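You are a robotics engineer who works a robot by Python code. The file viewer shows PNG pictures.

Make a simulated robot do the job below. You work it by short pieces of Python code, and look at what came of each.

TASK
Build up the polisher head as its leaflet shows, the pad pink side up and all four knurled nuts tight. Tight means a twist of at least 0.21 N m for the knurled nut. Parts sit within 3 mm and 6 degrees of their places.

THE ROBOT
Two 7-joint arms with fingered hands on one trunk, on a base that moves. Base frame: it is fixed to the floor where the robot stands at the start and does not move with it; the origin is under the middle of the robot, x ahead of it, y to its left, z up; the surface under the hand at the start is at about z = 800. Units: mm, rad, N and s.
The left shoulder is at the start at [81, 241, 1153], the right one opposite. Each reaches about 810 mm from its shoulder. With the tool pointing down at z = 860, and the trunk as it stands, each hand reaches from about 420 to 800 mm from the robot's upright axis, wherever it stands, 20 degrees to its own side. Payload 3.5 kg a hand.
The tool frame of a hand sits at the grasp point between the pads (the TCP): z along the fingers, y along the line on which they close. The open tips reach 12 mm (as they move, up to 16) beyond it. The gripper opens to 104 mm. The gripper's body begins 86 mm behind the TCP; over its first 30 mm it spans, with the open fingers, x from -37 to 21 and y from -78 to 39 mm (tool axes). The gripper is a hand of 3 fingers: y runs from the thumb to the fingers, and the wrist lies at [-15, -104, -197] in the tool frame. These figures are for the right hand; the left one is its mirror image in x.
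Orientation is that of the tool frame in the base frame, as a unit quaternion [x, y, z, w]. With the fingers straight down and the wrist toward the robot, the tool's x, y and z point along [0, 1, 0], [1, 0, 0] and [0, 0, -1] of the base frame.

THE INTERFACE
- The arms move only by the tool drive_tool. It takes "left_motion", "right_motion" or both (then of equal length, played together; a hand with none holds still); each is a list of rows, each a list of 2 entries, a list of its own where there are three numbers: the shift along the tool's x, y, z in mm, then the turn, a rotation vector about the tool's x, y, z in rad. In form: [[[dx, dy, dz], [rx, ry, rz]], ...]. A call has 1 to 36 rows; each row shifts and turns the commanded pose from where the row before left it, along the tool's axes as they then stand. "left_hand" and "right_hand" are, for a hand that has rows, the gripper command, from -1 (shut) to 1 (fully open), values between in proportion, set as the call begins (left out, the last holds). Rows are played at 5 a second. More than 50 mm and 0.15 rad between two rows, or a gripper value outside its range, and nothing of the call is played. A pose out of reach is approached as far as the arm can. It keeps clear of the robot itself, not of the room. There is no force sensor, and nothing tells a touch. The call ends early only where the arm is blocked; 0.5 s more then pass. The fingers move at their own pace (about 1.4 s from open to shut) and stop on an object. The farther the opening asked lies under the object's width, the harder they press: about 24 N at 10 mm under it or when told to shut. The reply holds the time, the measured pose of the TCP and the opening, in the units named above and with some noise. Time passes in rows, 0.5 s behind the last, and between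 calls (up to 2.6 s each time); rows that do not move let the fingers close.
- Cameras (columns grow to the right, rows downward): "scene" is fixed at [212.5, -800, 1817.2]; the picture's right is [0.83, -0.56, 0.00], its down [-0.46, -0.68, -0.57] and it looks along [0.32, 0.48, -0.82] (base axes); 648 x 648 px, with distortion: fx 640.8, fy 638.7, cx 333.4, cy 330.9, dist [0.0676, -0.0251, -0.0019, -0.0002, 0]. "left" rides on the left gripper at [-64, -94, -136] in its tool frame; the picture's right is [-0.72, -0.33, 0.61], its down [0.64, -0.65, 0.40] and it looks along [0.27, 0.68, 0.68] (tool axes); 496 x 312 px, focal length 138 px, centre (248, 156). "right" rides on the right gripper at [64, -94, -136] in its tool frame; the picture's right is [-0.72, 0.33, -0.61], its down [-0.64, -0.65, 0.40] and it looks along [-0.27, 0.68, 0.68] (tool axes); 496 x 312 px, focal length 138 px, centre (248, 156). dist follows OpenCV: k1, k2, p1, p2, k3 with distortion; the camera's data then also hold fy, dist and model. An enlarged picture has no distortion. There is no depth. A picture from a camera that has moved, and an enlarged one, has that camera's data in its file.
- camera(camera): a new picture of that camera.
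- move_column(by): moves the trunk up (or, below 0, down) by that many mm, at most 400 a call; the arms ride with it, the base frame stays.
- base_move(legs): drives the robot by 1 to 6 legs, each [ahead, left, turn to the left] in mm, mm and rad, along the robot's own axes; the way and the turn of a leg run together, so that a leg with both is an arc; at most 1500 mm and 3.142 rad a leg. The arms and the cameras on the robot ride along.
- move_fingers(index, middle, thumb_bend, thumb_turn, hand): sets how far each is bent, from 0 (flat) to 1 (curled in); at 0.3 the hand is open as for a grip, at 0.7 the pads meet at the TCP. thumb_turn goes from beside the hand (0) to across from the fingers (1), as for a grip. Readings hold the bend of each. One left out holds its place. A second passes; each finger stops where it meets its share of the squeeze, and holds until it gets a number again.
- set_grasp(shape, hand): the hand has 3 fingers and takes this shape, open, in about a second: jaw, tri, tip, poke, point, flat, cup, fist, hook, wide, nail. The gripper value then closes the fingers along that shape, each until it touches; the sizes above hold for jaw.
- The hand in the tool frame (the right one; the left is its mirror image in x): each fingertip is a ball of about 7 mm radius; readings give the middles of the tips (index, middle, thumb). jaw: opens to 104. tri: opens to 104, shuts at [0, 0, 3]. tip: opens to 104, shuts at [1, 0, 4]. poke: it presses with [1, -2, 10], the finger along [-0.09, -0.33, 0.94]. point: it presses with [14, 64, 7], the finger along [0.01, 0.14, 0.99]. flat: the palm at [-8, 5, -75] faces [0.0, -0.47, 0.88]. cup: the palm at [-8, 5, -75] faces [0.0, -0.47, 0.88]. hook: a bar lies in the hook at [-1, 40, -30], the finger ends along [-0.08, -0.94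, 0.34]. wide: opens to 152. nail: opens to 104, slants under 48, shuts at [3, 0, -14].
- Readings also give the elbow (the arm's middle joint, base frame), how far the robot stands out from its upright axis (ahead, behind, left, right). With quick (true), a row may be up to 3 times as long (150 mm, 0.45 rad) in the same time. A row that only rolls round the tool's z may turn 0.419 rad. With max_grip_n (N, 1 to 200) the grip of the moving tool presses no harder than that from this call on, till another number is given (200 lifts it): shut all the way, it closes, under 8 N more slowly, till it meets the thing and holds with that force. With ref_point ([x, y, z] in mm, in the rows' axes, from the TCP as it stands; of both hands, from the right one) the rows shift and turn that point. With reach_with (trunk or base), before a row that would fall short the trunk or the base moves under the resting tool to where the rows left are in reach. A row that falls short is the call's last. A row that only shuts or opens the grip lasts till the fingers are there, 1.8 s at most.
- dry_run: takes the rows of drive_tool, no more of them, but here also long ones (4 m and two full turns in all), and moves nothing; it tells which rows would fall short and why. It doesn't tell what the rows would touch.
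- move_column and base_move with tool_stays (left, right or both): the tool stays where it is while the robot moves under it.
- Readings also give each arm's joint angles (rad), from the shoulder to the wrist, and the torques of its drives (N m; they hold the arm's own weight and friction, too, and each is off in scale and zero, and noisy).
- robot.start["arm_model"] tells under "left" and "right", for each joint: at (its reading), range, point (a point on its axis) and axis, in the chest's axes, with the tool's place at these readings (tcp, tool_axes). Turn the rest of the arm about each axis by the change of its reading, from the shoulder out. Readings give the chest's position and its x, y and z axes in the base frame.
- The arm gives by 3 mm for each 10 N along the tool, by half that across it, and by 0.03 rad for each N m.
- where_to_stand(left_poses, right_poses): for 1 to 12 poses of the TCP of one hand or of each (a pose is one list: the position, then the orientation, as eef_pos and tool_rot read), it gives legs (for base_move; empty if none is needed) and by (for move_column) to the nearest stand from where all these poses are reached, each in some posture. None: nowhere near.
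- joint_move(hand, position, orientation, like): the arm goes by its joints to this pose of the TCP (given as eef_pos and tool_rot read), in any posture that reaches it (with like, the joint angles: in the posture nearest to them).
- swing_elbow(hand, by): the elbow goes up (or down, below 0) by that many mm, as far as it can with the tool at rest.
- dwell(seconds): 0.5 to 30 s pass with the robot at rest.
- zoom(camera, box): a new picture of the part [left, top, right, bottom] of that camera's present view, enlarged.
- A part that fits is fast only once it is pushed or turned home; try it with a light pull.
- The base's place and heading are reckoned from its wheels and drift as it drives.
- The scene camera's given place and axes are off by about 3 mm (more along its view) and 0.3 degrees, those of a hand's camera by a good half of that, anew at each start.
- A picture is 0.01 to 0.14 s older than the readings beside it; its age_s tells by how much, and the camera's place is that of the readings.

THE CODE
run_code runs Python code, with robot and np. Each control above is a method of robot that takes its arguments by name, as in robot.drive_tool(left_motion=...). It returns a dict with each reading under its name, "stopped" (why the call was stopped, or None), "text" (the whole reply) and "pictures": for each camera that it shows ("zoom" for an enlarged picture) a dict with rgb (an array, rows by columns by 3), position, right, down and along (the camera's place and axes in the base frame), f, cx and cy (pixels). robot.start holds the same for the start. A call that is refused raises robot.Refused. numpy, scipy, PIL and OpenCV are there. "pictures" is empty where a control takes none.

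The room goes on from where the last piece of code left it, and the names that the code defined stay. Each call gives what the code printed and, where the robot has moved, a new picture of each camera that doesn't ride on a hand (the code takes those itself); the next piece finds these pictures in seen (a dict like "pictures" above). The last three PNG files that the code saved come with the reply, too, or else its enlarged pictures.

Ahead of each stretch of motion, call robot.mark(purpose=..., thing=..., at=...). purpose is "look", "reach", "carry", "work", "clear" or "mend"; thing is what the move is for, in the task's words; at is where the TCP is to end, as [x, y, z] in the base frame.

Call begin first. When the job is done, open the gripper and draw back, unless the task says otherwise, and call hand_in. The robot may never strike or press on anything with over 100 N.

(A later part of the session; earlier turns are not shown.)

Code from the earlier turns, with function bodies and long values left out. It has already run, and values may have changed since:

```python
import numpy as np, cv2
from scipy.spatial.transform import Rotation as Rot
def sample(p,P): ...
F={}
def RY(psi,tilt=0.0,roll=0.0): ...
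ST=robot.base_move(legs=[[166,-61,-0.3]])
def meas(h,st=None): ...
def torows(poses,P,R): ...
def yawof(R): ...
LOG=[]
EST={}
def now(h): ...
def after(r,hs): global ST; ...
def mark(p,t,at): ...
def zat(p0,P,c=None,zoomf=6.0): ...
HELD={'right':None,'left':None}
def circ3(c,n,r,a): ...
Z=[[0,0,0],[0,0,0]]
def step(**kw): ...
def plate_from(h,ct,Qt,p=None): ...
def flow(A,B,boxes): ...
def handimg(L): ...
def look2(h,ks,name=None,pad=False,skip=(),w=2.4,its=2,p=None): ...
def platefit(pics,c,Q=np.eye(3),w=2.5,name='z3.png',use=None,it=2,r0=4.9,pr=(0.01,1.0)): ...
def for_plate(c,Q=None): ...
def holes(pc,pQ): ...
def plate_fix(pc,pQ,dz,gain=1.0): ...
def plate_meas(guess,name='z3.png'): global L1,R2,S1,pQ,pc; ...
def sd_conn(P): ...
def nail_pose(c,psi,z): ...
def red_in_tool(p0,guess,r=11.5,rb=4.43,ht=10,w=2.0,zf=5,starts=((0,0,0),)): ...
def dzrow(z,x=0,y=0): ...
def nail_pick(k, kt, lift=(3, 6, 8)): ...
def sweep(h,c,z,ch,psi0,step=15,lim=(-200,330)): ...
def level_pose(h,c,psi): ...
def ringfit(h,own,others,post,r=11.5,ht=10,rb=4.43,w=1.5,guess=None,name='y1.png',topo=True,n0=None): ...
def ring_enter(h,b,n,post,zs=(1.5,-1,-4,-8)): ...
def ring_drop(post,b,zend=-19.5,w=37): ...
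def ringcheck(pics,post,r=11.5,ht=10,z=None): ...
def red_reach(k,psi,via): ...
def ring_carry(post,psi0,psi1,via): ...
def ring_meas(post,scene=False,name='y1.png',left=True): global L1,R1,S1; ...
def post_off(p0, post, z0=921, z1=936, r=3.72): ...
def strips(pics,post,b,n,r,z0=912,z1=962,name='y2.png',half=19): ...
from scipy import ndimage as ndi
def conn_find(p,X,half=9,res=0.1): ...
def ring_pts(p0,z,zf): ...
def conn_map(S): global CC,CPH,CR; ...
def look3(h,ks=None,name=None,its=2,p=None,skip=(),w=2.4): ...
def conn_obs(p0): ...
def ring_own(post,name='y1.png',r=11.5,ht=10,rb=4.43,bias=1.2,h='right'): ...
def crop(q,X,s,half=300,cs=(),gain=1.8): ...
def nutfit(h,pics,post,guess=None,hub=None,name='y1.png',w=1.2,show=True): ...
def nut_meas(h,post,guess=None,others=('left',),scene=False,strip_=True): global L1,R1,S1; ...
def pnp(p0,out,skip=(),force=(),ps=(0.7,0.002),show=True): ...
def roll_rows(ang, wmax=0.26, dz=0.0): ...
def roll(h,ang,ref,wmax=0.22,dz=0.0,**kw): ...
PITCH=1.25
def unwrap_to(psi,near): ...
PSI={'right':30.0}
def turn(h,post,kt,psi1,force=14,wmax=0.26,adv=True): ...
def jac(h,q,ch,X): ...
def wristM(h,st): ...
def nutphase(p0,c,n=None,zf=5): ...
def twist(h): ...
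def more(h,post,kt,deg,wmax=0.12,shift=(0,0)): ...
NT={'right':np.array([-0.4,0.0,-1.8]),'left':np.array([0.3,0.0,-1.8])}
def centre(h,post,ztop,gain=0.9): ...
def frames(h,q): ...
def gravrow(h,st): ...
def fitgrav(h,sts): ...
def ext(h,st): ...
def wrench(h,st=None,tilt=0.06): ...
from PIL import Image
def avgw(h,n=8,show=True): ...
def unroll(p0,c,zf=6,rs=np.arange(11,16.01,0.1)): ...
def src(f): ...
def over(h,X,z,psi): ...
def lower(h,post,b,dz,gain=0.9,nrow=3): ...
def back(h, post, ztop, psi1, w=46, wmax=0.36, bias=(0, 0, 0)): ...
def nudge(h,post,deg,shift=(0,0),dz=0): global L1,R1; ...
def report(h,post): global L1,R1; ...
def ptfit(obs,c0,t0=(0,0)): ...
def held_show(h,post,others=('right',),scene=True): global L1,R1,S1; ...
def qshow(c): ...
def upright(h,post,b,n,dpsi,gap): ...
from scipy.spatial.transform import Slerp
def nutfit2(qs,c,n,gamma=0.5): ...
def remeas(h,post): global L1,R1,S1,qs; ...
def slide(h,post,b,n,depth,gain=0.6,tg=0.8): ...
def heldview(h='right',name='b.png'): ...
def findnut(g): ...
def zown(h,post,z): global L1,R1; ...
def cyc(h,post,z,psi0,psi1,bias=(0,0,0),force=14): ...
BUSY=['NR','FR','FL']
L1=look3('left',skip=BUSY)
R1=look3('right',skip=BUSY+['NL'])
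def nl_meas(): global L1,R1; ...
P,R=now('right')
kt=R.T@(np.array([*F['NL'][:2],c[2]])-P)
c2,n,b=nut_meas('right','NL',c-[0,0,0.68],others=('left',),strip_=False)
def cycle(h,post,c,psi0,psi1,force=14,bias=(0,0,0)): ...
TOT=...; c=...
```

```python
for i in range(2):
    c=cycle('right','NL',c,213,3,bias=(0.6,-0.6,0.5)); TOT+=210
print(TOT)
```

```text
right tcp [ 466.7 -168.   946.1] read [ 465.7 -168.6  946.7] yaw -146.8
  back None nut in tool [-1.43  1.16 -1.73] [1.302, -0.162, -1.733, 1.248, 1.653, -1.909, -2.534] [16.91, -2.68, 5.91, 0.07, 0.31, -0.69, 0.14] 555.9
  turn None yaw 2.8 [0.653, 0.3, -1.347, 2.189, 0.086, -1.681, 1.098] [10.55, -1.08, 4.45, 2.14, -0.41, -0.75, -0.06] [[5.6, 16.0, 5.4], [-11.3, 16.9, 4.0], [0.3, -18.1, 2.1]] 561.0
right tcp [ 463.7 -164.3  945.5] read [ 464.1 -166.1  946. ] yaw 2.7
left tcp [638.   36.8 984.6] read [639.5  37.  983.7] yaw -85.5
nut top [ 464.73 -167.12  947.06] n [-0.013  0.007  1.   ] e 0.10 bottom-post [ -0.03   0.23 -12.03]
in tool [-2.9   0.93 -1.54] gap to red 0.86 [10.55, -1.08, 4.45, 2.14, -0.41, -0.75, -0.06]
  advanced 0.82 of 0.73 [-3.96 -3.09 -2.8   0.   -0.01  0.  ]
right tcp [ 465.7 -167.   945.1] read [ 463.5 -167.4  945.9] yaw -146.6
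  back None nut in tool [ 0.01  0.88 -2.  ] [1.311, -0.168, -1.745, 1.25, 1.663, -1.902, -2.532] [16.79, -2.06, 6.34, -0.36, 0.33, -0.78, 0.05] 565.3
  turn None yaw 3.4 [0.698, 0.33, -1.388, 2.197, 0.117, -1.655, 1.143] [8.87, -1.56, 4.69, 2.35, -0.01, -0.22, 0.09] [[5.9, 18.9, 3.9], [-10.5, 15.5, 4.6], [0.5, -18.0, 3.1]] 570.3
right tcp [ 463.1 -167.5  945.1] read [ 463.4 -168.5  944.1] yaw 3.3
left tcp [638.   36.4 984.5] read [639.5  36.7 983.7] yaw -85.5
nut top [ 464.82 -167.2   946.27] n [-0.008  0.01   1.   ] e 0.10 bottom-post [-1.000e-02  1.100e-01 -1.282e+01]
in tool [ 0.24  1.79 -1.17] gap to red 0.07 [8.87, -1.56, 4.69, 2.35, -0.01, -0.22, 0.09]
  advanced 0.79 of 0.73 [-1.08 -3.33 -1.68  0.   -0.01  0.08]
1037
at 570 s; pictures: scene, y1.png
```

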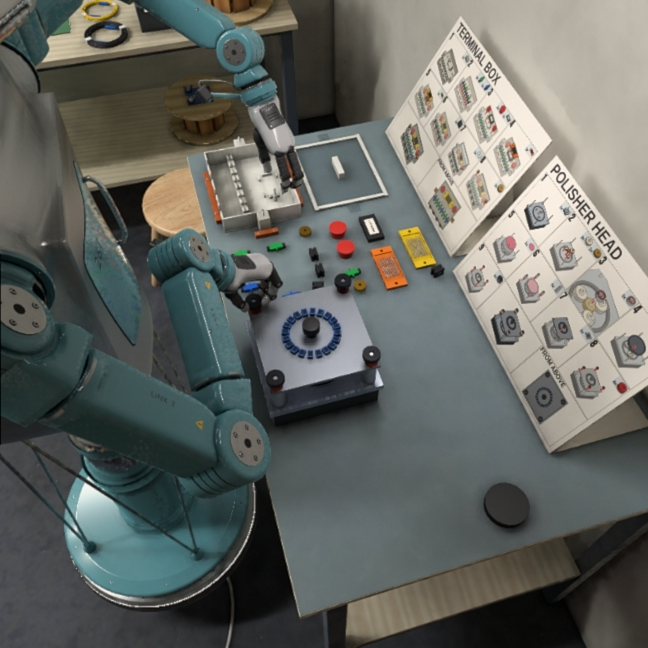

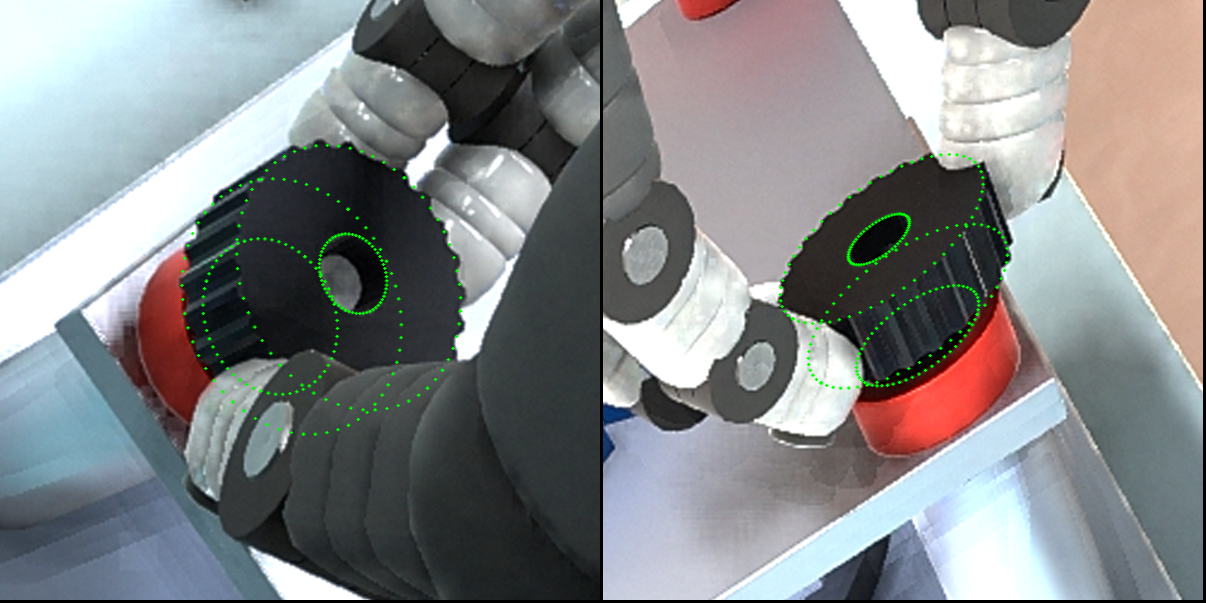

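```python
NT['right']=np.array([0.3,0,-3.0])
kt=back('right','NL',c[2],213,bias=(0.5,-0.9,0.0))
if np.hypot(*(kt-NT['right'])[:2])>1.8 or abs(kt[2]+3)>1.3: kt=centre('right','NL',c[2])
y0=yawof(now('right')[1]); print('start yaw %.2f'%y0)
rows=roll_rows(np.radians(138),0.22,0.35); mark('work','knurled nut',now('right')[0])
r=robot.drive_tool(right_motion=[Z]+rows,right_hand=-1,ref_point=[float(kt[0]),float(kt[1]),0.],max_grip_n=200); after(r,0); EST.pop('right',None); PSI['right']=75; TOT+=138
print(r['stopped'],ST['right_fingertips'],ST['right_joint angles']); report('right','NL'); print('lag %.2f'%((yawof(now('right')[1])-y0+138+180)%360-180))
c,n,b=nut_meas('right','NL',c-[0,0,0.4],others=('left',),strip_=False)
```

```text
right tcp [ 466.4 -167.2  942.5] read [ 464.8 -167.3  943.1] yaw -146.7
  back None nut in tool [-0.57  1.33 -3.81] [1.297, -0.168, -1.738, 1.243, 1.644, -1.906, -2.532] [16.42, -2.57, 6.17, 0.02, 0.3, -0.67, 0.15] 574.5
start yaw -146.72
None [[7.4, 13.2, 4.6], [-10.8, 9.7, 3.9], [-10.7, -7.4, -1.3]] [1.023, 0.51, -1.44, 1.977, 1.152, -0.977, -0.23]
left tcp [637.6  36.7 984.4] read [639.3  36.6 983.8] yaw -85.5
right tcp [ 468.1 -159.7  955.2] read [ 464.6 -168.3  948.2] yaw 74.4
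 t 578.8 cmd 75 yaw read 74.94 cam 74.37 w [ 2.960e+00  5.010e+00  1.858e+01 -1.000e-02 -1.000e-02  1.500e-01] kt [ 1.  -8.6  9.1] width 9.1 phase R [-6.56, 0.021] L [1.43, 0.003]
lag -0.90
right tcp [ 467.6 -158.7  955.1] read [ 464.6 -168.3  948.2] yaw 74.3
left tcp [637.4  37.9 983.7] read [639.3  36.6 983.8] yaw -85.4
nut top [ 465.1 -166.6  944.8] n [-0.043  0.001  0.999] e 0.14 bottom-post [  0.83   0.84 -14.27]
in tool [ 0.36 -8.55 10.06] gap to red -1.38 [7.38, 0.03, -0.84, -0.37, 0.32, -0.13, 0.22]
at 580 s; pictures: scene, y1.png
```

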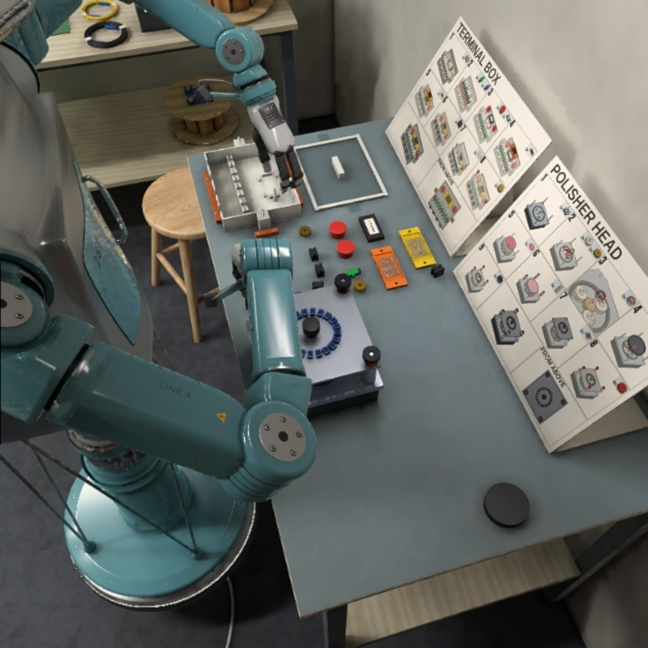

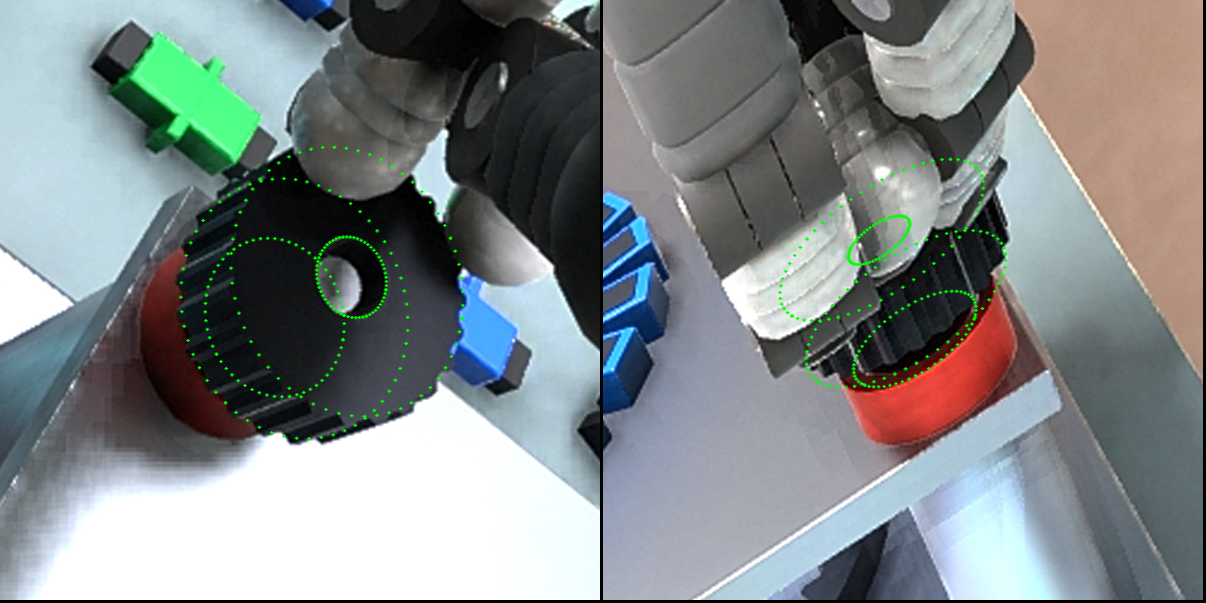

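```python
r=robot.dwell(seconds=0.5); after(r,0); EST.clear(); print(ST['clock'],meas('right')[0],ST['right_fingertips'],ST['right_bend'],wrench('right')[0].round(2),ST['right_joint angles'])
report('right','NL'); print(now('right')[1].round(3), meas('right')[1].round(3))
Image.fromarray(R1['rgb']).resize((992,624)).save('a.png')
q=zat(L1,np.r_[F['NL'][:2],950],zoomf=4); Image.fromarray(np.clip(q['rgb']*1.6,0,255).astype(np.uint8)).resize((1240,780)).save('b.png')
```

```text
580.9 [ 467.  -158.8  956. ] [[5.2, 3.8, 1.7], [-11.0, 3.3, 2.7], [-2.3, 12.6, -7.0]] [0.71, 0.71, 0.8, 1.0] [  0.54 -13.27   0.08   0.02   0.    -0.14] [1.019, 0.503, -1.428, 1.988, 1.143, -0.965, -0.208]
left tcp [637.9  37.  984.1] read [637.6  36.8 983.4] yaw -85.5
right tcp [ 466.6 -159.1  955.5] read [ 467.  -158.8  956. ] yaw 74.4
 t 580.9 cmd 75 yaw read 74.24 cam 74.42 w [  0.54 -13.27   0.08   0.02   0.    -0.14] kt [-0.7 -8.8  9.4] width 0.6 phase R [-6.97, 0.026] L [0.63, 0.012]
[[-0.963  0.268  0.012]
 [ 0.269  0.963  0.028]
 [-0.004  0.03  -1.   ]] [[-0.962  0.271  0.01 ]
 [ 0.272  0.962  0.029]
 [-0.002  0.031 -1.   ]]
at 581 s; pictures: scene, a.png, b.png
```

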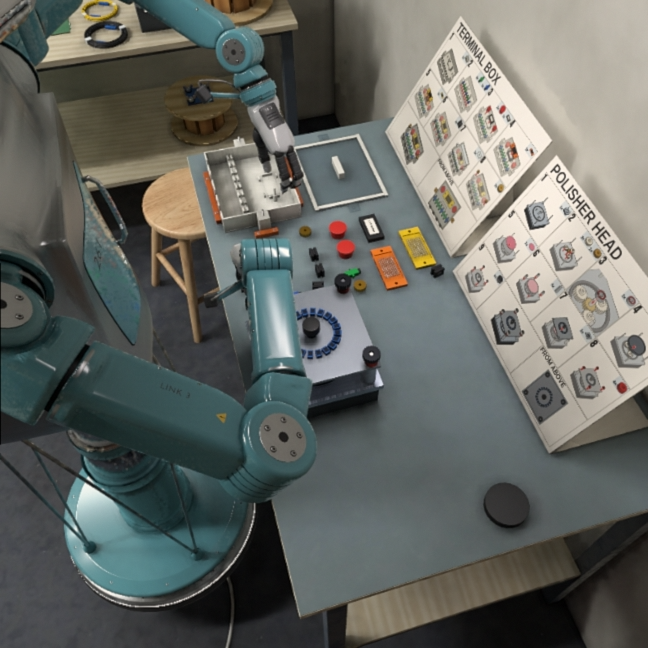

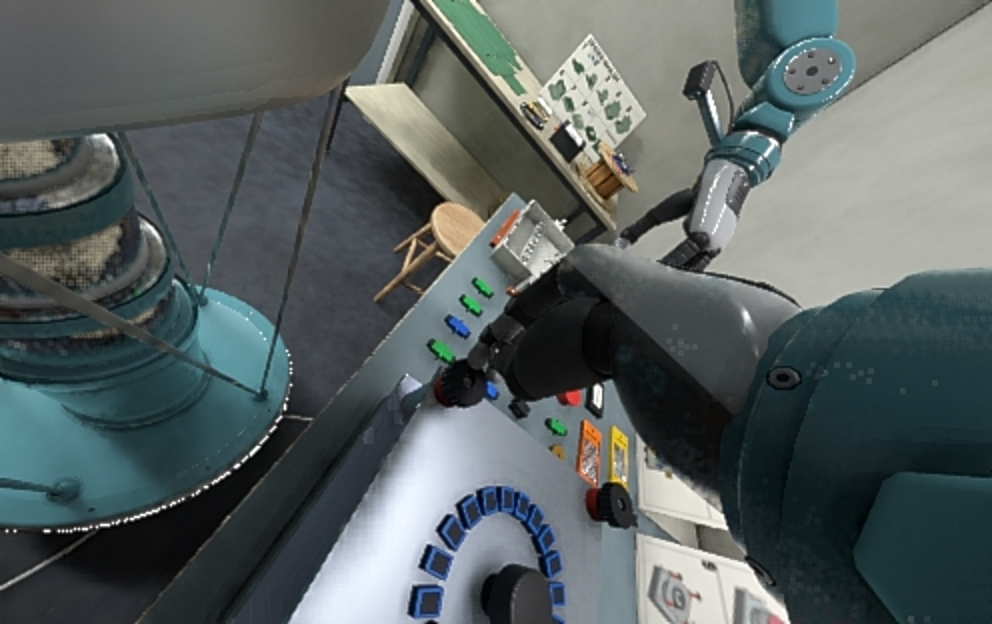

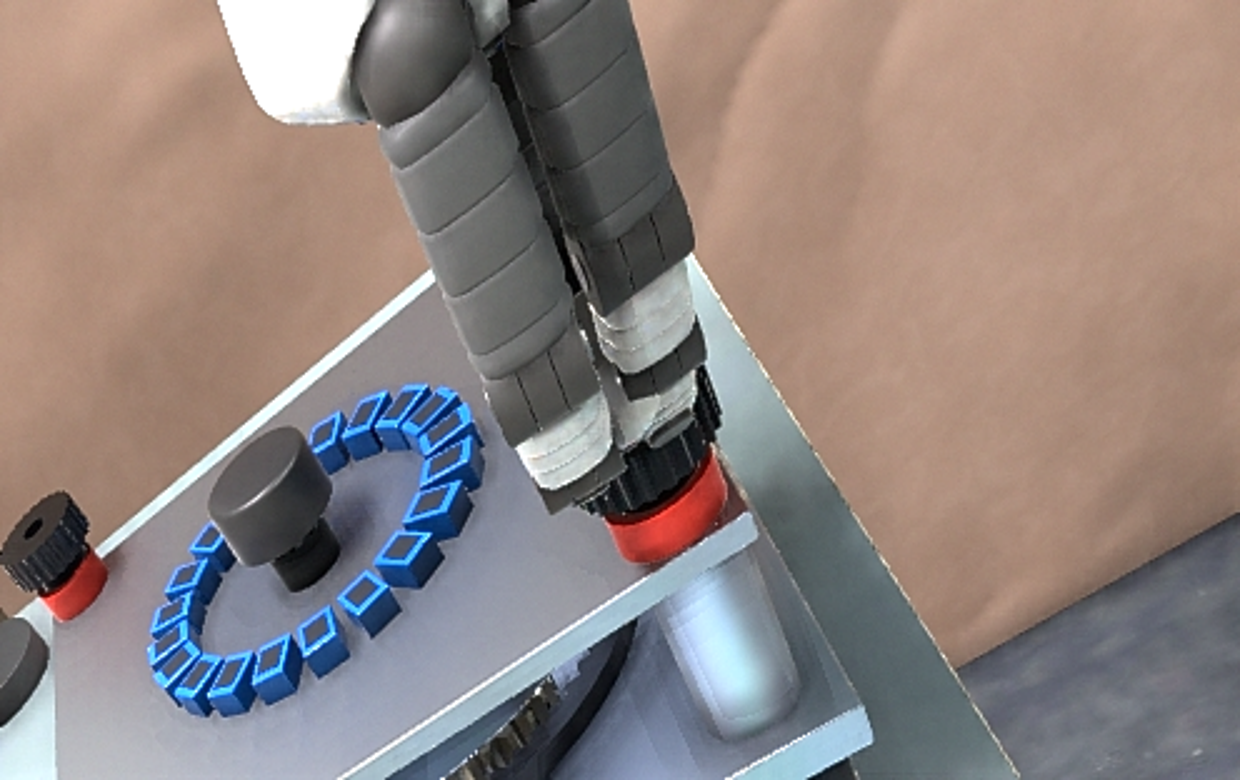

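```python
for s in LOG[-3:]:
    w=wrench('right',s); print(s['clock'],meas('right',s)[0],s['right_joint torques'],w[0].round(1),w[2].round(2),s['chest position'])
print(ST['text'][-900:])
print(robot.dry_run(right_motion=[Z])['text'])
P,R=meas('right'); print([(P+R@np.array(t)).round(1) for t in ST['right_fingertips']])
```

```text
574.5 [ 464.8 -167.3  943.1] [16.42, -2.57, 6.17, 0.02, 0.3, -0.67, 0.15] [-0.3 -0.6 -0.8  0.   0.   0. ] [ 0.31 -0.48 -0.17  0.34 -0.06  0.03  0.04] [178.3, -92.8, 1305.6]
578.8 [ 464.6 -168.3  948.2] [7.38, 0.03, -0.84, -0.37, 0.32, -0.13, 0.22] [ 3.   5.  18.6 -0.  -0.   0.1] [-5.71  0.35 -6.97 -1.99  0.05 -0.84  0.11] [178.5, -93.0, 1305.2]
580.9 [ 467.  -158.8  956. ] [14.61, 3.77, 5.39, -0.26, -0.09, -2.34, -0.13] [  0.5 -13.3   0.1   0.    0.   -0.1] [ 0.31  5.09 -1.5  -1.88 -0.36 -2.95 -0.24] [178.6, -91.7, 1306.7]
8.3, 30.3, 3.2], [11.2, 29.8, 3.4], [-1.0, -32.2, 2.7]]
left_joint angles: [1.609, 1.169, -1.957, 1.852, 1.92, -0.651, -0.784]
left_joint torques: [9.49, -0.3, 5.62, 0.07, 0.22, 0.24, 0.06]
left_elbow: [485.9, 346.6, 1292.0]
right_eef_pos: [467.0, -158.8, 956.0]
right_tool_rot: [0.137, 0.99, 0.015, 0.003]
right_gripper_width: 0.6
right_shape: jaw
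right_bend: [0.71, 0.71, 0.8, 1.0]
right_fingertips: [[5.2, 3.8, 1.7], [-11.0, 3.3, 2.7], [-2.3, 12.6, -7.0]]
right_joint angles: [1.019, 0.503, -1.428, 1.988, 1.143, -0.965, -0.208]
right_joint torques: [14.61, 3.77, 5.39, -0.26, -0.09, -2.34, -0.13]
right_elbow: [305.7, -514.3, 1151.1]
trunk travel left (down, up): [-400.0, 354.0]
robot x, y, heading: [157.1, -84.8, -0.308]
stands out: [465.0, 240.0, 579.0, 421.0]
chest position: [178.6, -91.7, 1306.7]
chest axes: [[0.9527, -0.2977, -0.0615], [0.2982, 0.9545, -0.001], [0.059, -0.0174, 0.9981]]
every row is in reach
right fingertips at the last pose, as now bent (base frame): [[463.0, -160.0, 952.0], [479.0, -163.0, 951.0], [473.0, -152.0, 961.0]]
[array([ 463. , -153.7,  954.4]), array([ 478.5, -158.5,  953.4]), array([ 472.6, -147.5,  963.4])]
at 581 s; pictures: scene
```

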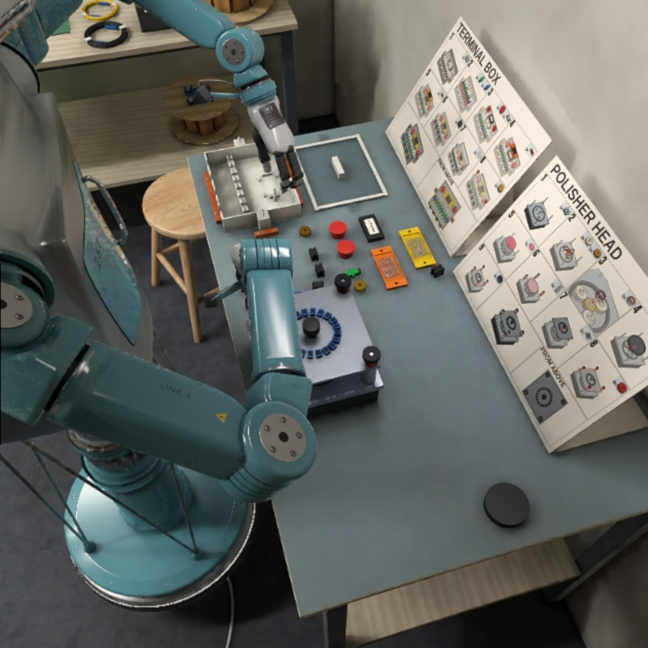

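```python
Pa,Ra=now('right'); Pc=Pa+np.array([0.3,-5,-2.4]); Rc=RY(75); top=np.r_[F['NL'][:2],945.8]
Rn=RY(110); Pn=top-Rn@np.array([-1.0,0,0])+[0,0,15]; sl=Slerp([0,1],Rot.from_matrix([Rc,Rn]))
ps=[(Pc+[0,0,10],Rc)]+[(Pc+[0,0,10]+(Pn-Pc-[0,0,10])*x,sl(x).as_matrix()) for x in (0.1,0.3,0.52,0.74,0.92,1)]
mark('mend','knurled nut',Pn)
r=robot.drive_tool(right_motion=torows(ps,Pc,Rc),right_hand=-1+2*46/104); after(r,0); EST.clear(); PSI['right']=110; print(r['stopped'],ST['right_fingertips'],ST['right_bend'])
report('right','NL'); print(now('right')[1].round(3))
c,n,b=nut_meas('right','NL',top,others=('left',),strip_=False)
```

```text
None [[6.2, 30.3, 4.3], [-11.1, 29.8, 4.8], [-0.5, -30.9, 2.9]] [0.53, 0.53, 0.53, 1.0]
left tcp [637.7  36.1 984.4] read [637.4  37.2 984.7] yaw -85.5
right tcp [ 463.1 -168.5  961.6] read [ 462.8 -168.3  961.8] yaw 109.6
 t 582.7 cmd 110 yaw read 109.59 cam 109.60 w [ 0.14 -0.08 -0.74  0.02  0.    0.06] kt [-1.9  0.1 15.9] width 45.5 phase R [-7.03, 0.044] L [4.46, 0.035]
[[-0.942 -0.335  0.008]
 [-0.335  0.942  0.016]
 [-0.013  0.013 -1.   ]]
right tcp [ 463.1 -168.5  961.6] read [ 462.8 -168.3  961.8] yaw 109.6
left tcp [637.7  36.2 984.4] read [637.4  37.2 984.7] yaw -85.5
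nut top [ 464.48 -167.2   946.02] n [-0.01   0.004  1.   ] e 0.13 bottom-post [ -0.31   0.2  -13.07]
in tool [-1.55  0.54 15.63] gap to red -0.18 [16.7, -0.92, 7.56, 1.02, 0.56, 0.31, 0.2]
at 583 s; pictures: scene, y1.png
```

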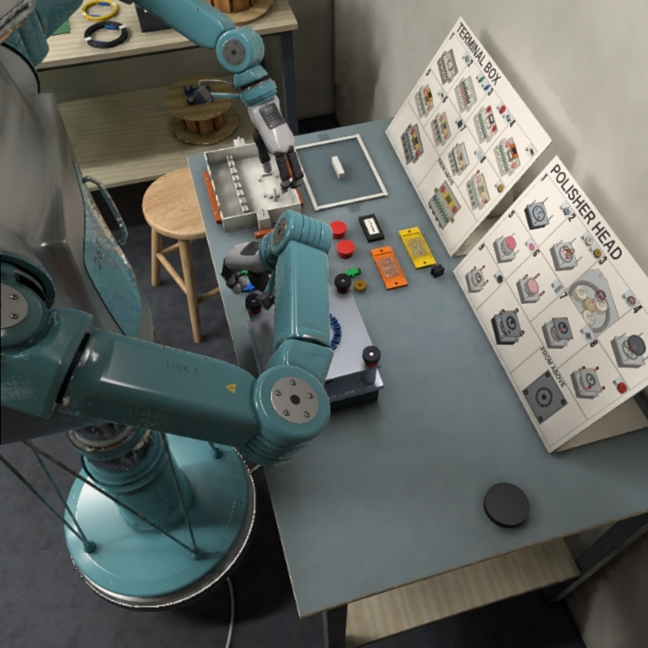

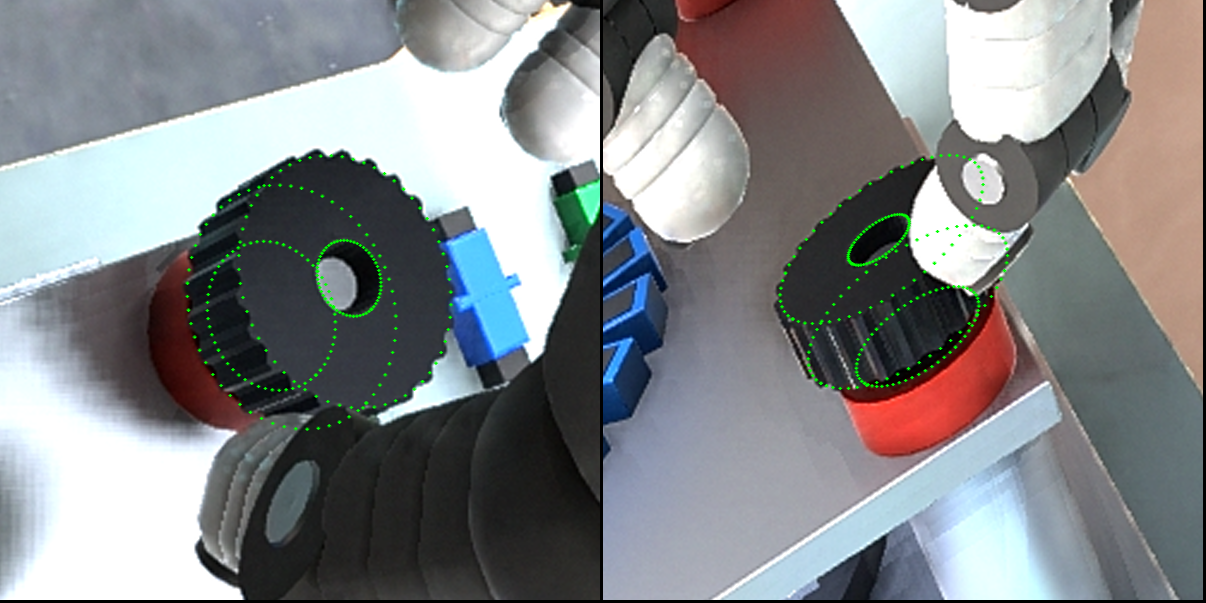

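```python
P,R=now('right'); Rn=RY(140); NT['right']=np.array([-0.8,0,-2.8]); top=np.r_[F['NL'][:2],945.9]; Pn=top-Rn@NT['right']; sl=Slerp([0,1],Rot.from_matrix([R,Rn]))
mark('mend','knurled nut',Pn); step(right=[(P+(Pn-P)*x,sl(x).as_matrix()) for x in (0.15,0.41,0.67,0.9,1)]); PSI['right']=140
report('right','NL'); P,R=now('right'); kt=R.T@(top-P); print(R[:,2].round(3))
if np.hypot(*(kt-NT['right'])[:2])>1.4 or abs(kt[2]+2.8)>1.0: kt=centre('right','NL',945.9)
```

```text
right at [ 464.5 -168.1  942.4] err [ 0.1 -0.  -0.7] None
left tcp [637.6  36.3 984.6] read [637.3  37.2 984.8] yaw -85.5
right tcp [ 464.7 -168.1  942.7] read [ 464.5 -168.1  942.4] yaw 140.4
 t 584.1 cmd 140 yaw read 140.41 cam 140.37 w [0.18 0.06 0.17 0.01 0.01 0.01] kt [-0.7  0.2 -3.1] width 45.5 phase R [-4.79, 0.025] L [3.51, 0.051]
[ 0.003  0.002 -1.   ]
at 584 s; pictures: scene, 5095_zoom.png, 5096_zoom.png, 5097_zoom.png
```

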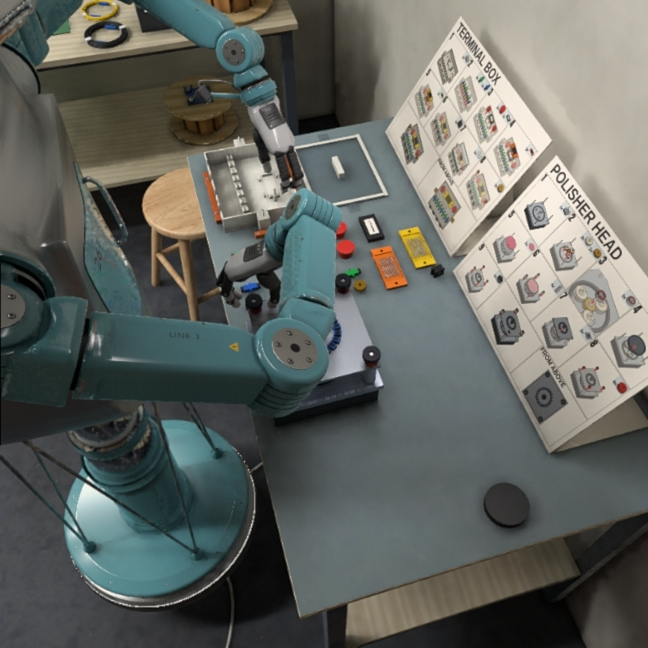

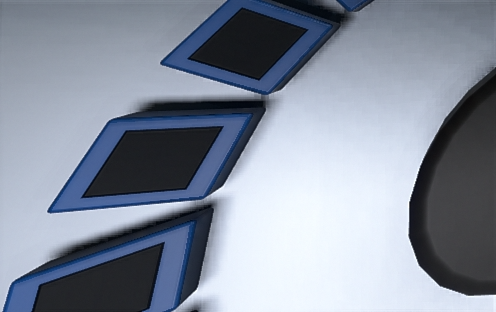

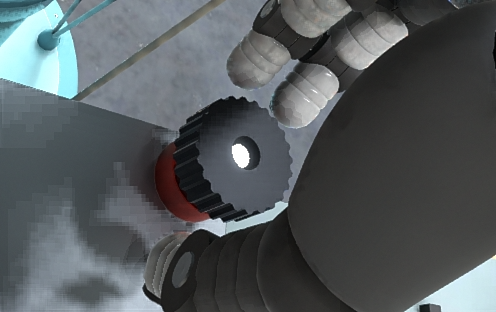

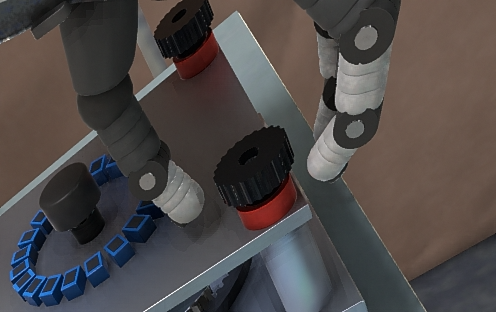

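```python
y0=yawof(now('right')[1]); p0=PSI['right']
def lag(): return round((yawof(now('right')[1])-y0+(p0-PSI['right'])+180)%360-180,2)
rows=roll_rows(np.radians(25),0.12,0); mark('work','knurled nut',now('right')[0])
r=robot.drive_tool(right_motion=[Z]+rows,right_hand=-1,ref_point=[float(kt[0]),float(kt[1]),0.],max_grip_n=200); after(r,0); EST.pop('right',None); PSI['right']-=25
report('right','NL'); print(ST['right_fingertips'],'lag',lag())
```

```text
left tcp [637.3  35.9 985.6] read [636.9  36.7 984.7] yaw -85.5
right tcp [ 464.  -168.5  944.1] read [ 464.8 -170.2  944.1] yaw 115.1
 t 586.7 cmd 115 yaw read 114.82 cam 115.11 w [-6.01  5.55  5.81 -0.01 -0.    0.09] kt [-1.3  0.5 -1.7] width 17.0 phase R [3.72, 0.001] L [2.3, 0.007]
[[6.7, 13.1, 2.6], [-10.6, 10.5, 2.4], [3.5, -14.5, 1.4]] lag -0.26
at 587 s; pictures: scene, 5111_zoom.png, 5112_zoom.png, 5113_zoom.png
```

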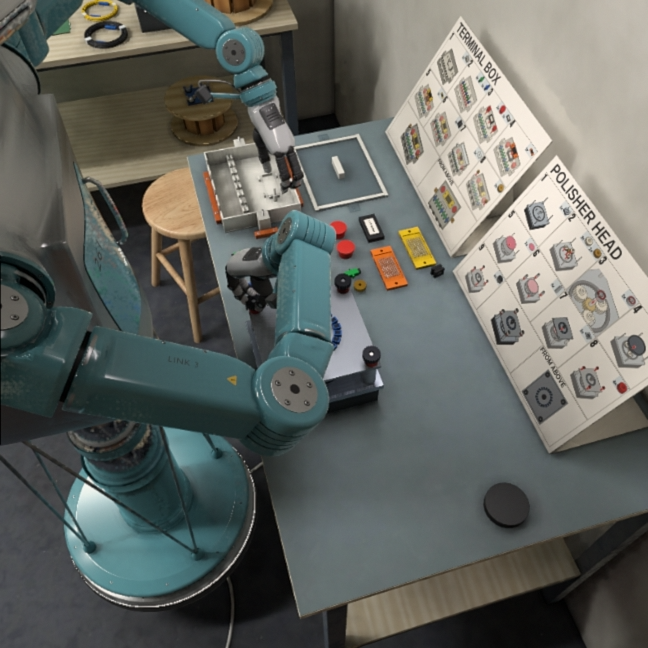

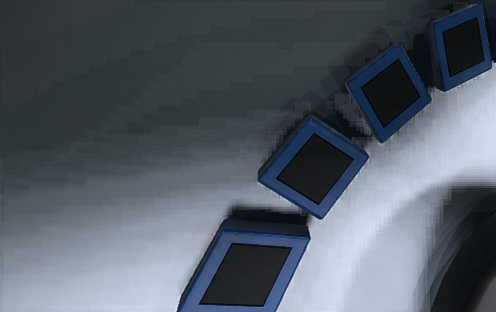

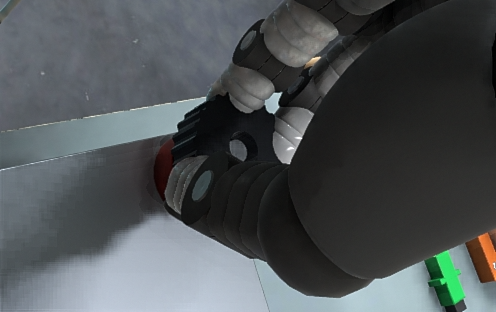

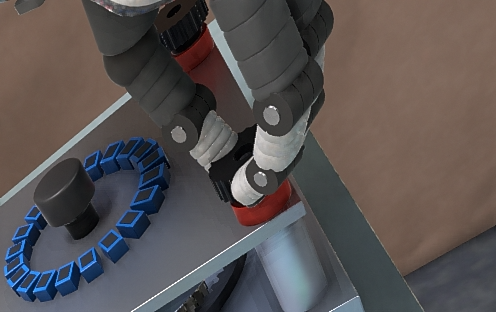

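```python
NT['right']=np.array([-0.8,0,-3.8])
kt=back('right','NL',945.9,135,wmax=0.145)
if np.hypot(*(kt-NT['right'])[:2])>1.4 or abs(kt[2]+3.8)>1.0: kt=centre('right','NL',945.9)
report('right','NL'); print(now('right')[1][:,2].round(3))
c,n,b=nut_meas('right','NL',top,others=('left',),strip_=False)
```

```text
right tcp [ 463.7 -168.1  943.3] read [ 464.5 -168.5  944.8] yaw 135.2
  back None nut in tool [-1.39 -0.47 -2.55] [1.159, 0.227, -1.487, 1.508, 1.752, -1.412, -1.457] [17.72, -1.7, 7.19, 0.53, 0.79, -0.11, 0.09] 589.7
right tcp [ 464.4 -168.8  941.3] read [ 465.1 -168.5  941.7] yaw 135.2
  centred [-1.36  0.47 -4.58] twist (0.08, array([-0.64,  0.05,  0.1 ]))
left tcp [637.7  36.3 985.4] read [637.4  37.1 984.6] yaw -85.5
right tcp [ 464.4 -168.8  941.3] read [ 465.1 -168.5  941.7] yaw 135.2
 t 590.2 cmd 135 yaw read 134.92 cam 135.23 w [-0.61  0.28  0.51  0.    0.01  0.01] kt [-1.4  0.5 -4.5] width 45.8 phase R [1.92, 0.03] L [-1.71, 0.015]
[ 0.004  0.    -1.   ]
right tcp [ 464.4 -168.8  941.3] read [ 465.1 -168.5  941.7] yaw 135.2
left tcp [637.7  36.3 985.4] read [637.4  37.1 984.6] yaw -85.5
nut top [ 464.35 -167.71  947.29] n [0.004 0.005 1.   ] e 0.12 bottom-post [ -0.67  -0.33 -11.8 ]
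in tool [-0.76  0.73 -5.97] gap to red 1.09 [16.47, -1.7, 7.22, 0.53, 0.64, 0.09, 0.11]
at 590 s; pictures: scene, y1.png
```

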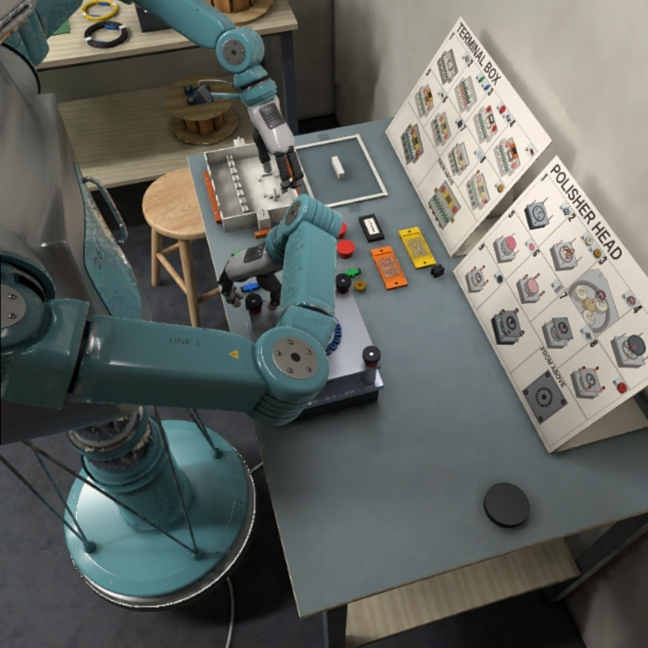

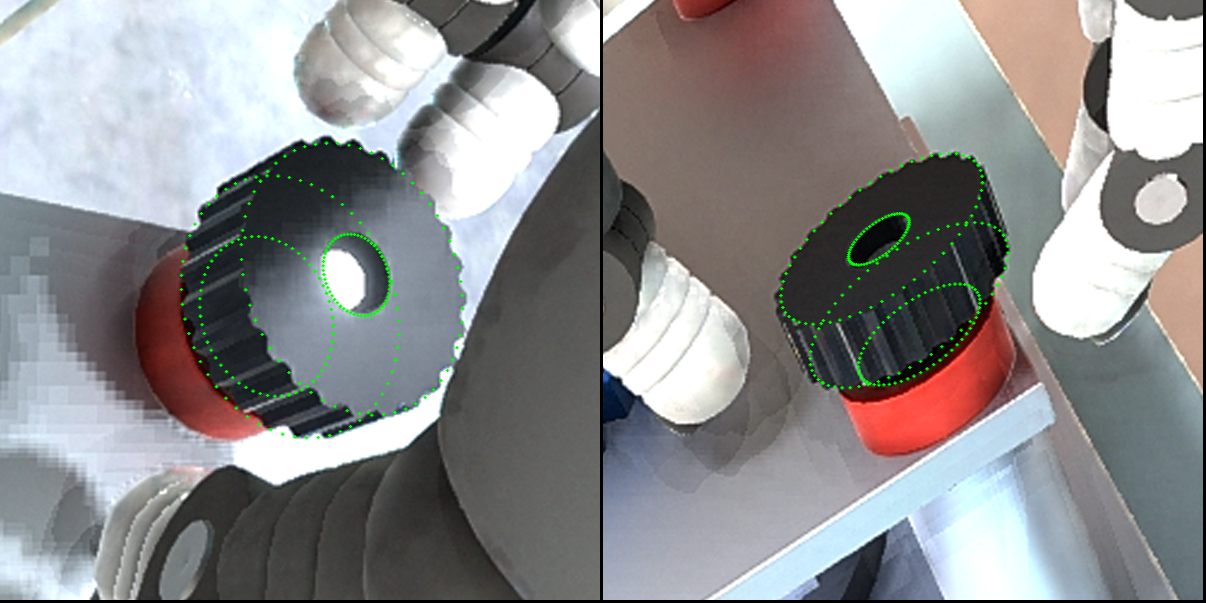

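```python
mark('work','knurled nut',now('right')[0])
r=robot.drive_tool(right_motion=[Z],right_hand=-1+2*14/104,max_grip_n=200); after(r,0); EST.pop('right',None)
report('right','NL'); print(ST['right_fingertips'],ST['right_bend']); y0=yawof(now('right')[1]); p0=PSI['right']
```

```text
left tcp [636.7  37.6 984.3] read [637.4  37.6 984.5] yaw -85.4
right tcp [ 465.  -166.8  943.2] read [ 465.  -167.1  942.7] yaw 135.2
 t 591.6 cmd 135 yaw read 135.03 cam 135.24 w [ 5.62 -2.34  3.09  0.    0.01  0.03] kt [ 0.5 -0.4 -2.6] width 15.5 phase R [6.6, 0.014] L [6.98, 0.029]
[[5.5, 14.3, 4.1], [-10.5, 11.0, 2.1], [-2.0, -14.5, 2.2]] [0.65, 0.68, 0.63, 1.0]
at 592 s; pictures: scene, 5187_zoom.png, 5188_zoom.png, 5189_zoom.png
```

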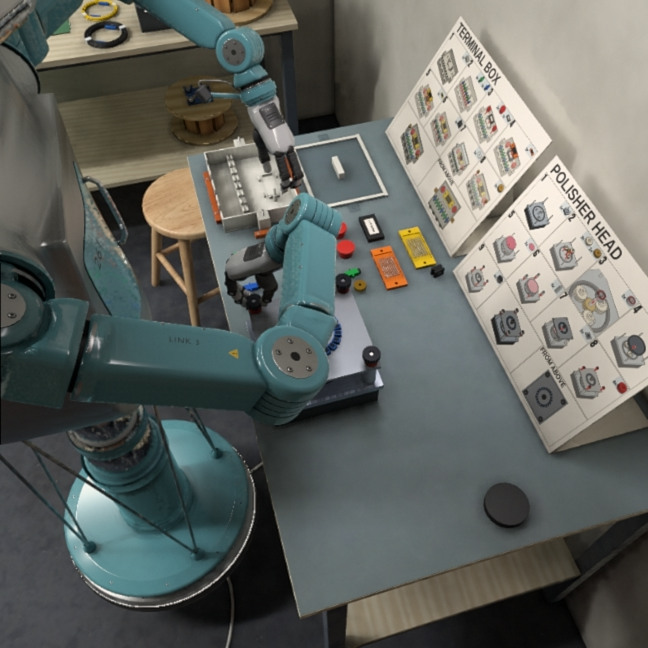

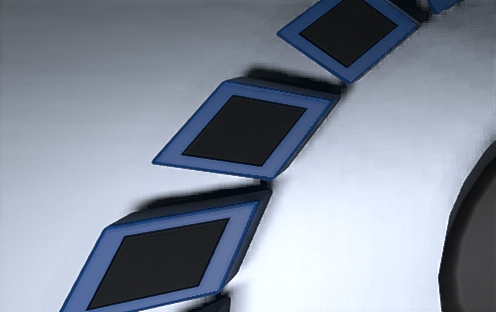

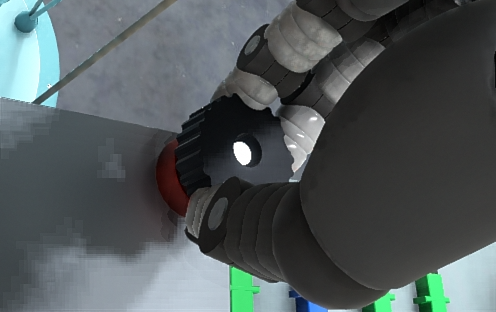

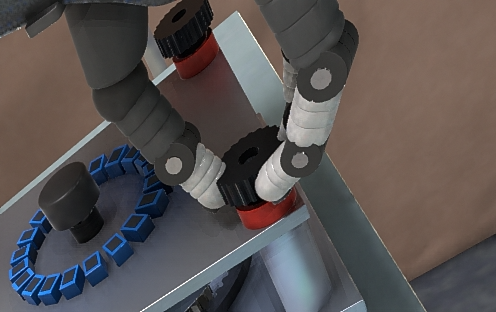

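```python
nudge('right','NL',25,shift=(-1.0,0.6),dz=0.5); print(ST['right_fingertips'],'lag',lag())
```

```text
left tcp [636.8  37.5 984.2] read [637.4  37.3 984.4] yaw -85.4
right tcp [ 464.6 -166.6  940.7] read [ 465.7 -167.3  941.7] yaw 110.2
 t 593.6 cmd 110 yaw read 109.81 cam 110.17 w [ 2.77 -2.04  1.57 -0.   -0.    0.05] kt [-0.  -0.9 -5.1] width 13.6 phase R [-4.07, 0.016] L [-0.99, 0.003]
[[6.3, 14.4, 5.6], [-10.5, 11.0, 2.1], [-2.6, -15.8, 2.9]] lag -0.07
at 595 s; pictures: scene, 5201_zoom.png, 5202_zoom.png, 5203_zoom.png
```

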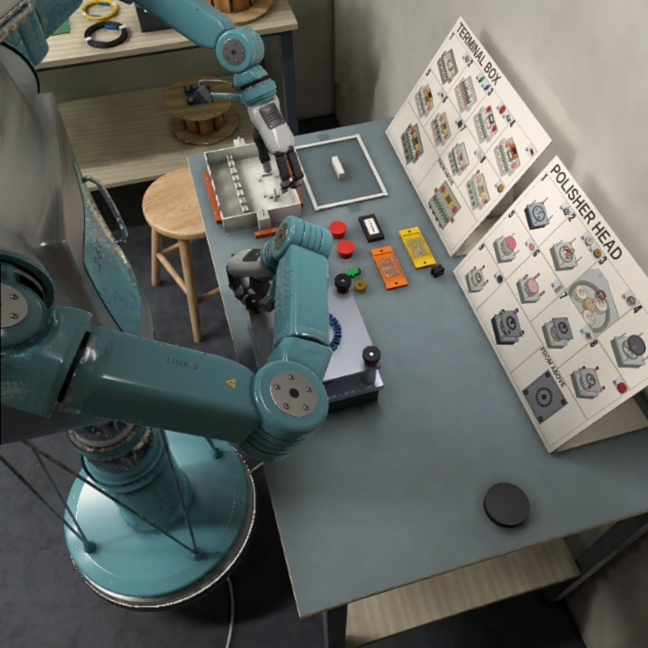

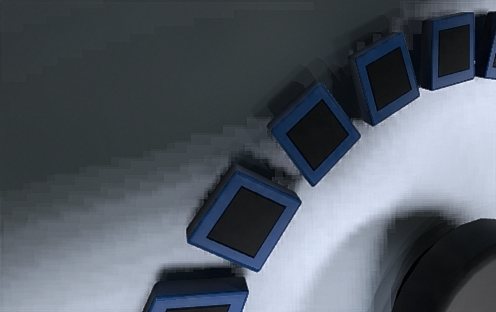

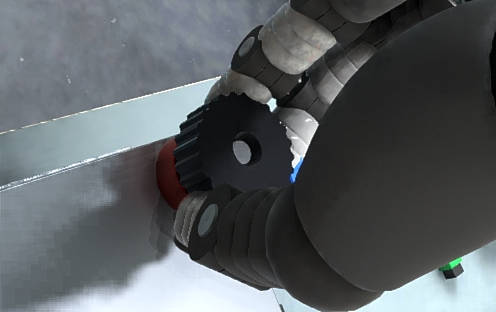

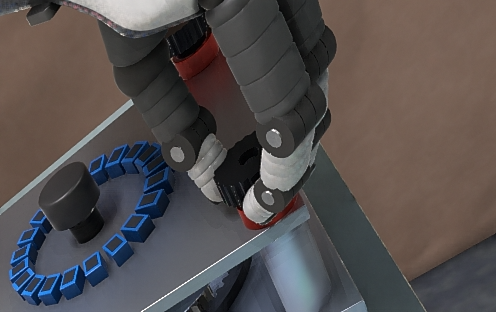

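```python
nudge('right','NL',35,dz=-0.5); print(ST['right_fingertips'],'lag',lag()); zown('right','NL',945.8)
```

```text
left tcp [636.7  37.7 984.2] read [637.2  37.4 984.7] yaw -85.4
right tcp [ 464.1 -167.   941.2] read [ 466.  -167.9  942.1] yaw 75.2
 t 596.7 cmd 75 yaw read 74.83 cam 75.22 w [ 1.02 -1.59  5.35  0.01  0.   -0.1 ] kt [-1.  -0.3 -4.6] width 12.3 phase R [5.3, 0.009] L [0.16, 0.01]
[[6.5, 14.9, 4.6], [-11.5, 12.0, 3.8], [-0.2, -16.9, 2.9]] lag -0.02
right tcp [ 464.1 -167.   941.2] read [ 466.  -167.9  942.1] yaw 75.2
  nut top z 946.19 side 1.73 in tool [ 0.45  0.69 -4.98] w [ 1.02 -1.59  5.35  0.01  0.   -0.1 ] yaw 75.22
at 597 s; pictures: scene, y1.png
```

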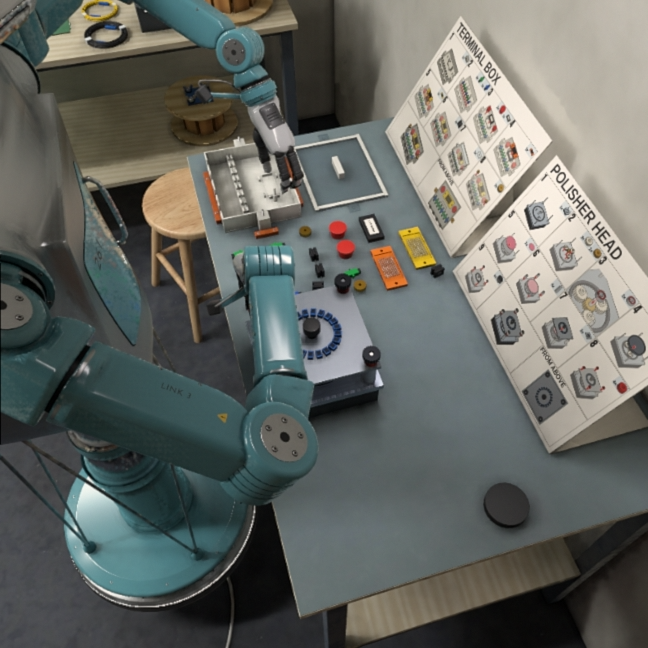

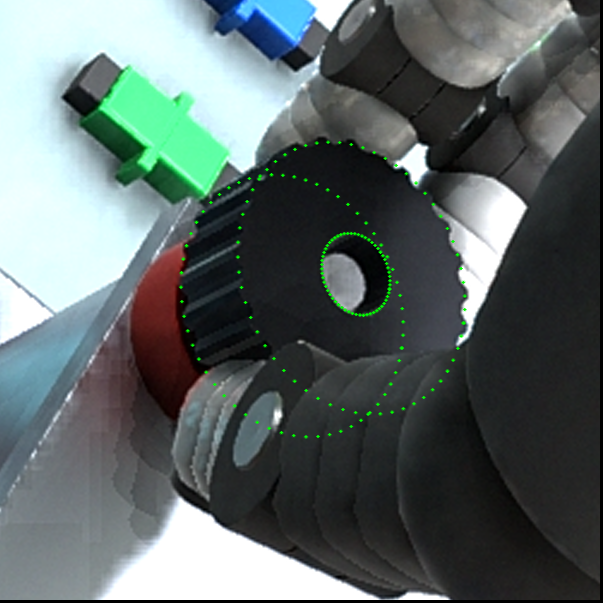

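```python
def phase2(h,post,name='ph.png'):
    p=look3(h,skip=[post]+BUSY); top=np.r_[F[post][:2],945.8]; q=zat(p,top-[0,0,5],zoomf=6); cc,n,e=nutfit2([q],top,np.array([0,0,1.]))
    a=np.radians(np.arange(0,360,0.25)); rs=np.arange(12.5,16.01,0.1); g=dict(q); g['rgb']=np.clip(255*(q['rgb']/255.)**0.5,0,255).astype(np.uint8)
    Uu=np.array([sample(g,circ3(cc,n,r_,a)) for r_ in rs]); G=Uu.mean(2); inn=G[(rs>12.9)&(rs<13.5)].mean(0); mid=G[(rs>13.85)&(rs<14.45)].mean(0); out=G[(rs>14.9)&(rs<15.5)].mean(0)
    con=ndi.gaussian_filter1d(out-inn,30,mode='wrap'); s_=(mid-inn)/np.maximum(np.abs(con),10)*np.sign(con); s_=s_-ndi.gaussian_filter1d(s_,45,mode='wrap'); wt=np.clip((con-20)/40,0,1)*(ndi.maximum_filter1d(inn,30,mode='wrap')<np.percentile(inn,50)+45)
    A=np.arctan2(*(circ3(cc,n,14,a)-cc)[:,[1,0]].T); z_=-(wt*np.clip(s_,-.6,.6)*np.exp(24j*A)).sum()/max(wt.sum(),1); ph=np.degrees(np.angle(z_))/24
    I=cv2.resize(np.clip(Uu*1.4,0,255).astype(np.uint8),None,fx=1.3,fy=4); 
    for k_ in np.where(np.abs(((np.degrees(A)-ph+7.5)%15)-7.5)<0.13)[0]: cv2.line(I,(int(k_*1.3),100),(int(k_*1.3),140),(255,0,0),1)
    Image.fromarray(I).save(name); return round(float(ph),2),round(float(abs(z_)),2),int(wt.sum()/4)
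print(phase2('right','NL','a.png'))
nudge('right','NL',35,dz=-0.8); print(ST['right_fingertips'],'lag',lag(),phase2('right','NL','b.png')); zown('right','NL',945.8)
```

```text
right tcp [ 464.1 -167.   941.2] read [ 466.  -167.9  942.1] yaw 75.2
(-1.06, 0.2, 137)
left tcp [637.2  36.2 984. ] read [637.4  37.  984.6] yaw -85.5
right tcp [ 464.  -164.9  941.9] read [ 466.5 -166.4  941.9] yaw 40.2
 t 599.0 cmd 40 yaw read 39.84 cam 40.24 w [ 2.56  2.44 -0.44  0.01 -0.    0.15] kt [-2.6 -0.9 -3.9] width 10.8 phase R [5.43, 0.02] L [6.56, 0.022]
right tcp [ 464.  -164.9  941.9] read [ 466.5 -166.4  941.9] yaw 40.2
[[6.2, 12.9, 4.8], [-10.7, 11.5, 5.0], [-2.1, -18.7, 3.3]] lag 0.0 (-0.48, 0.21, 147)
right tcp [ 464.  -164.9  941.9] read [ 466.5 -166.4  941.9] yaw 40.2
  nut top z 944.90 side 1.35 in tool [-1.47 -0.15 -2.99] w [ 2.56  2.44 -0.44  0.01 -0.    0.15] yaw 40.24
at 599 s; pictures: scene, a.png, b.png, y1.png
```

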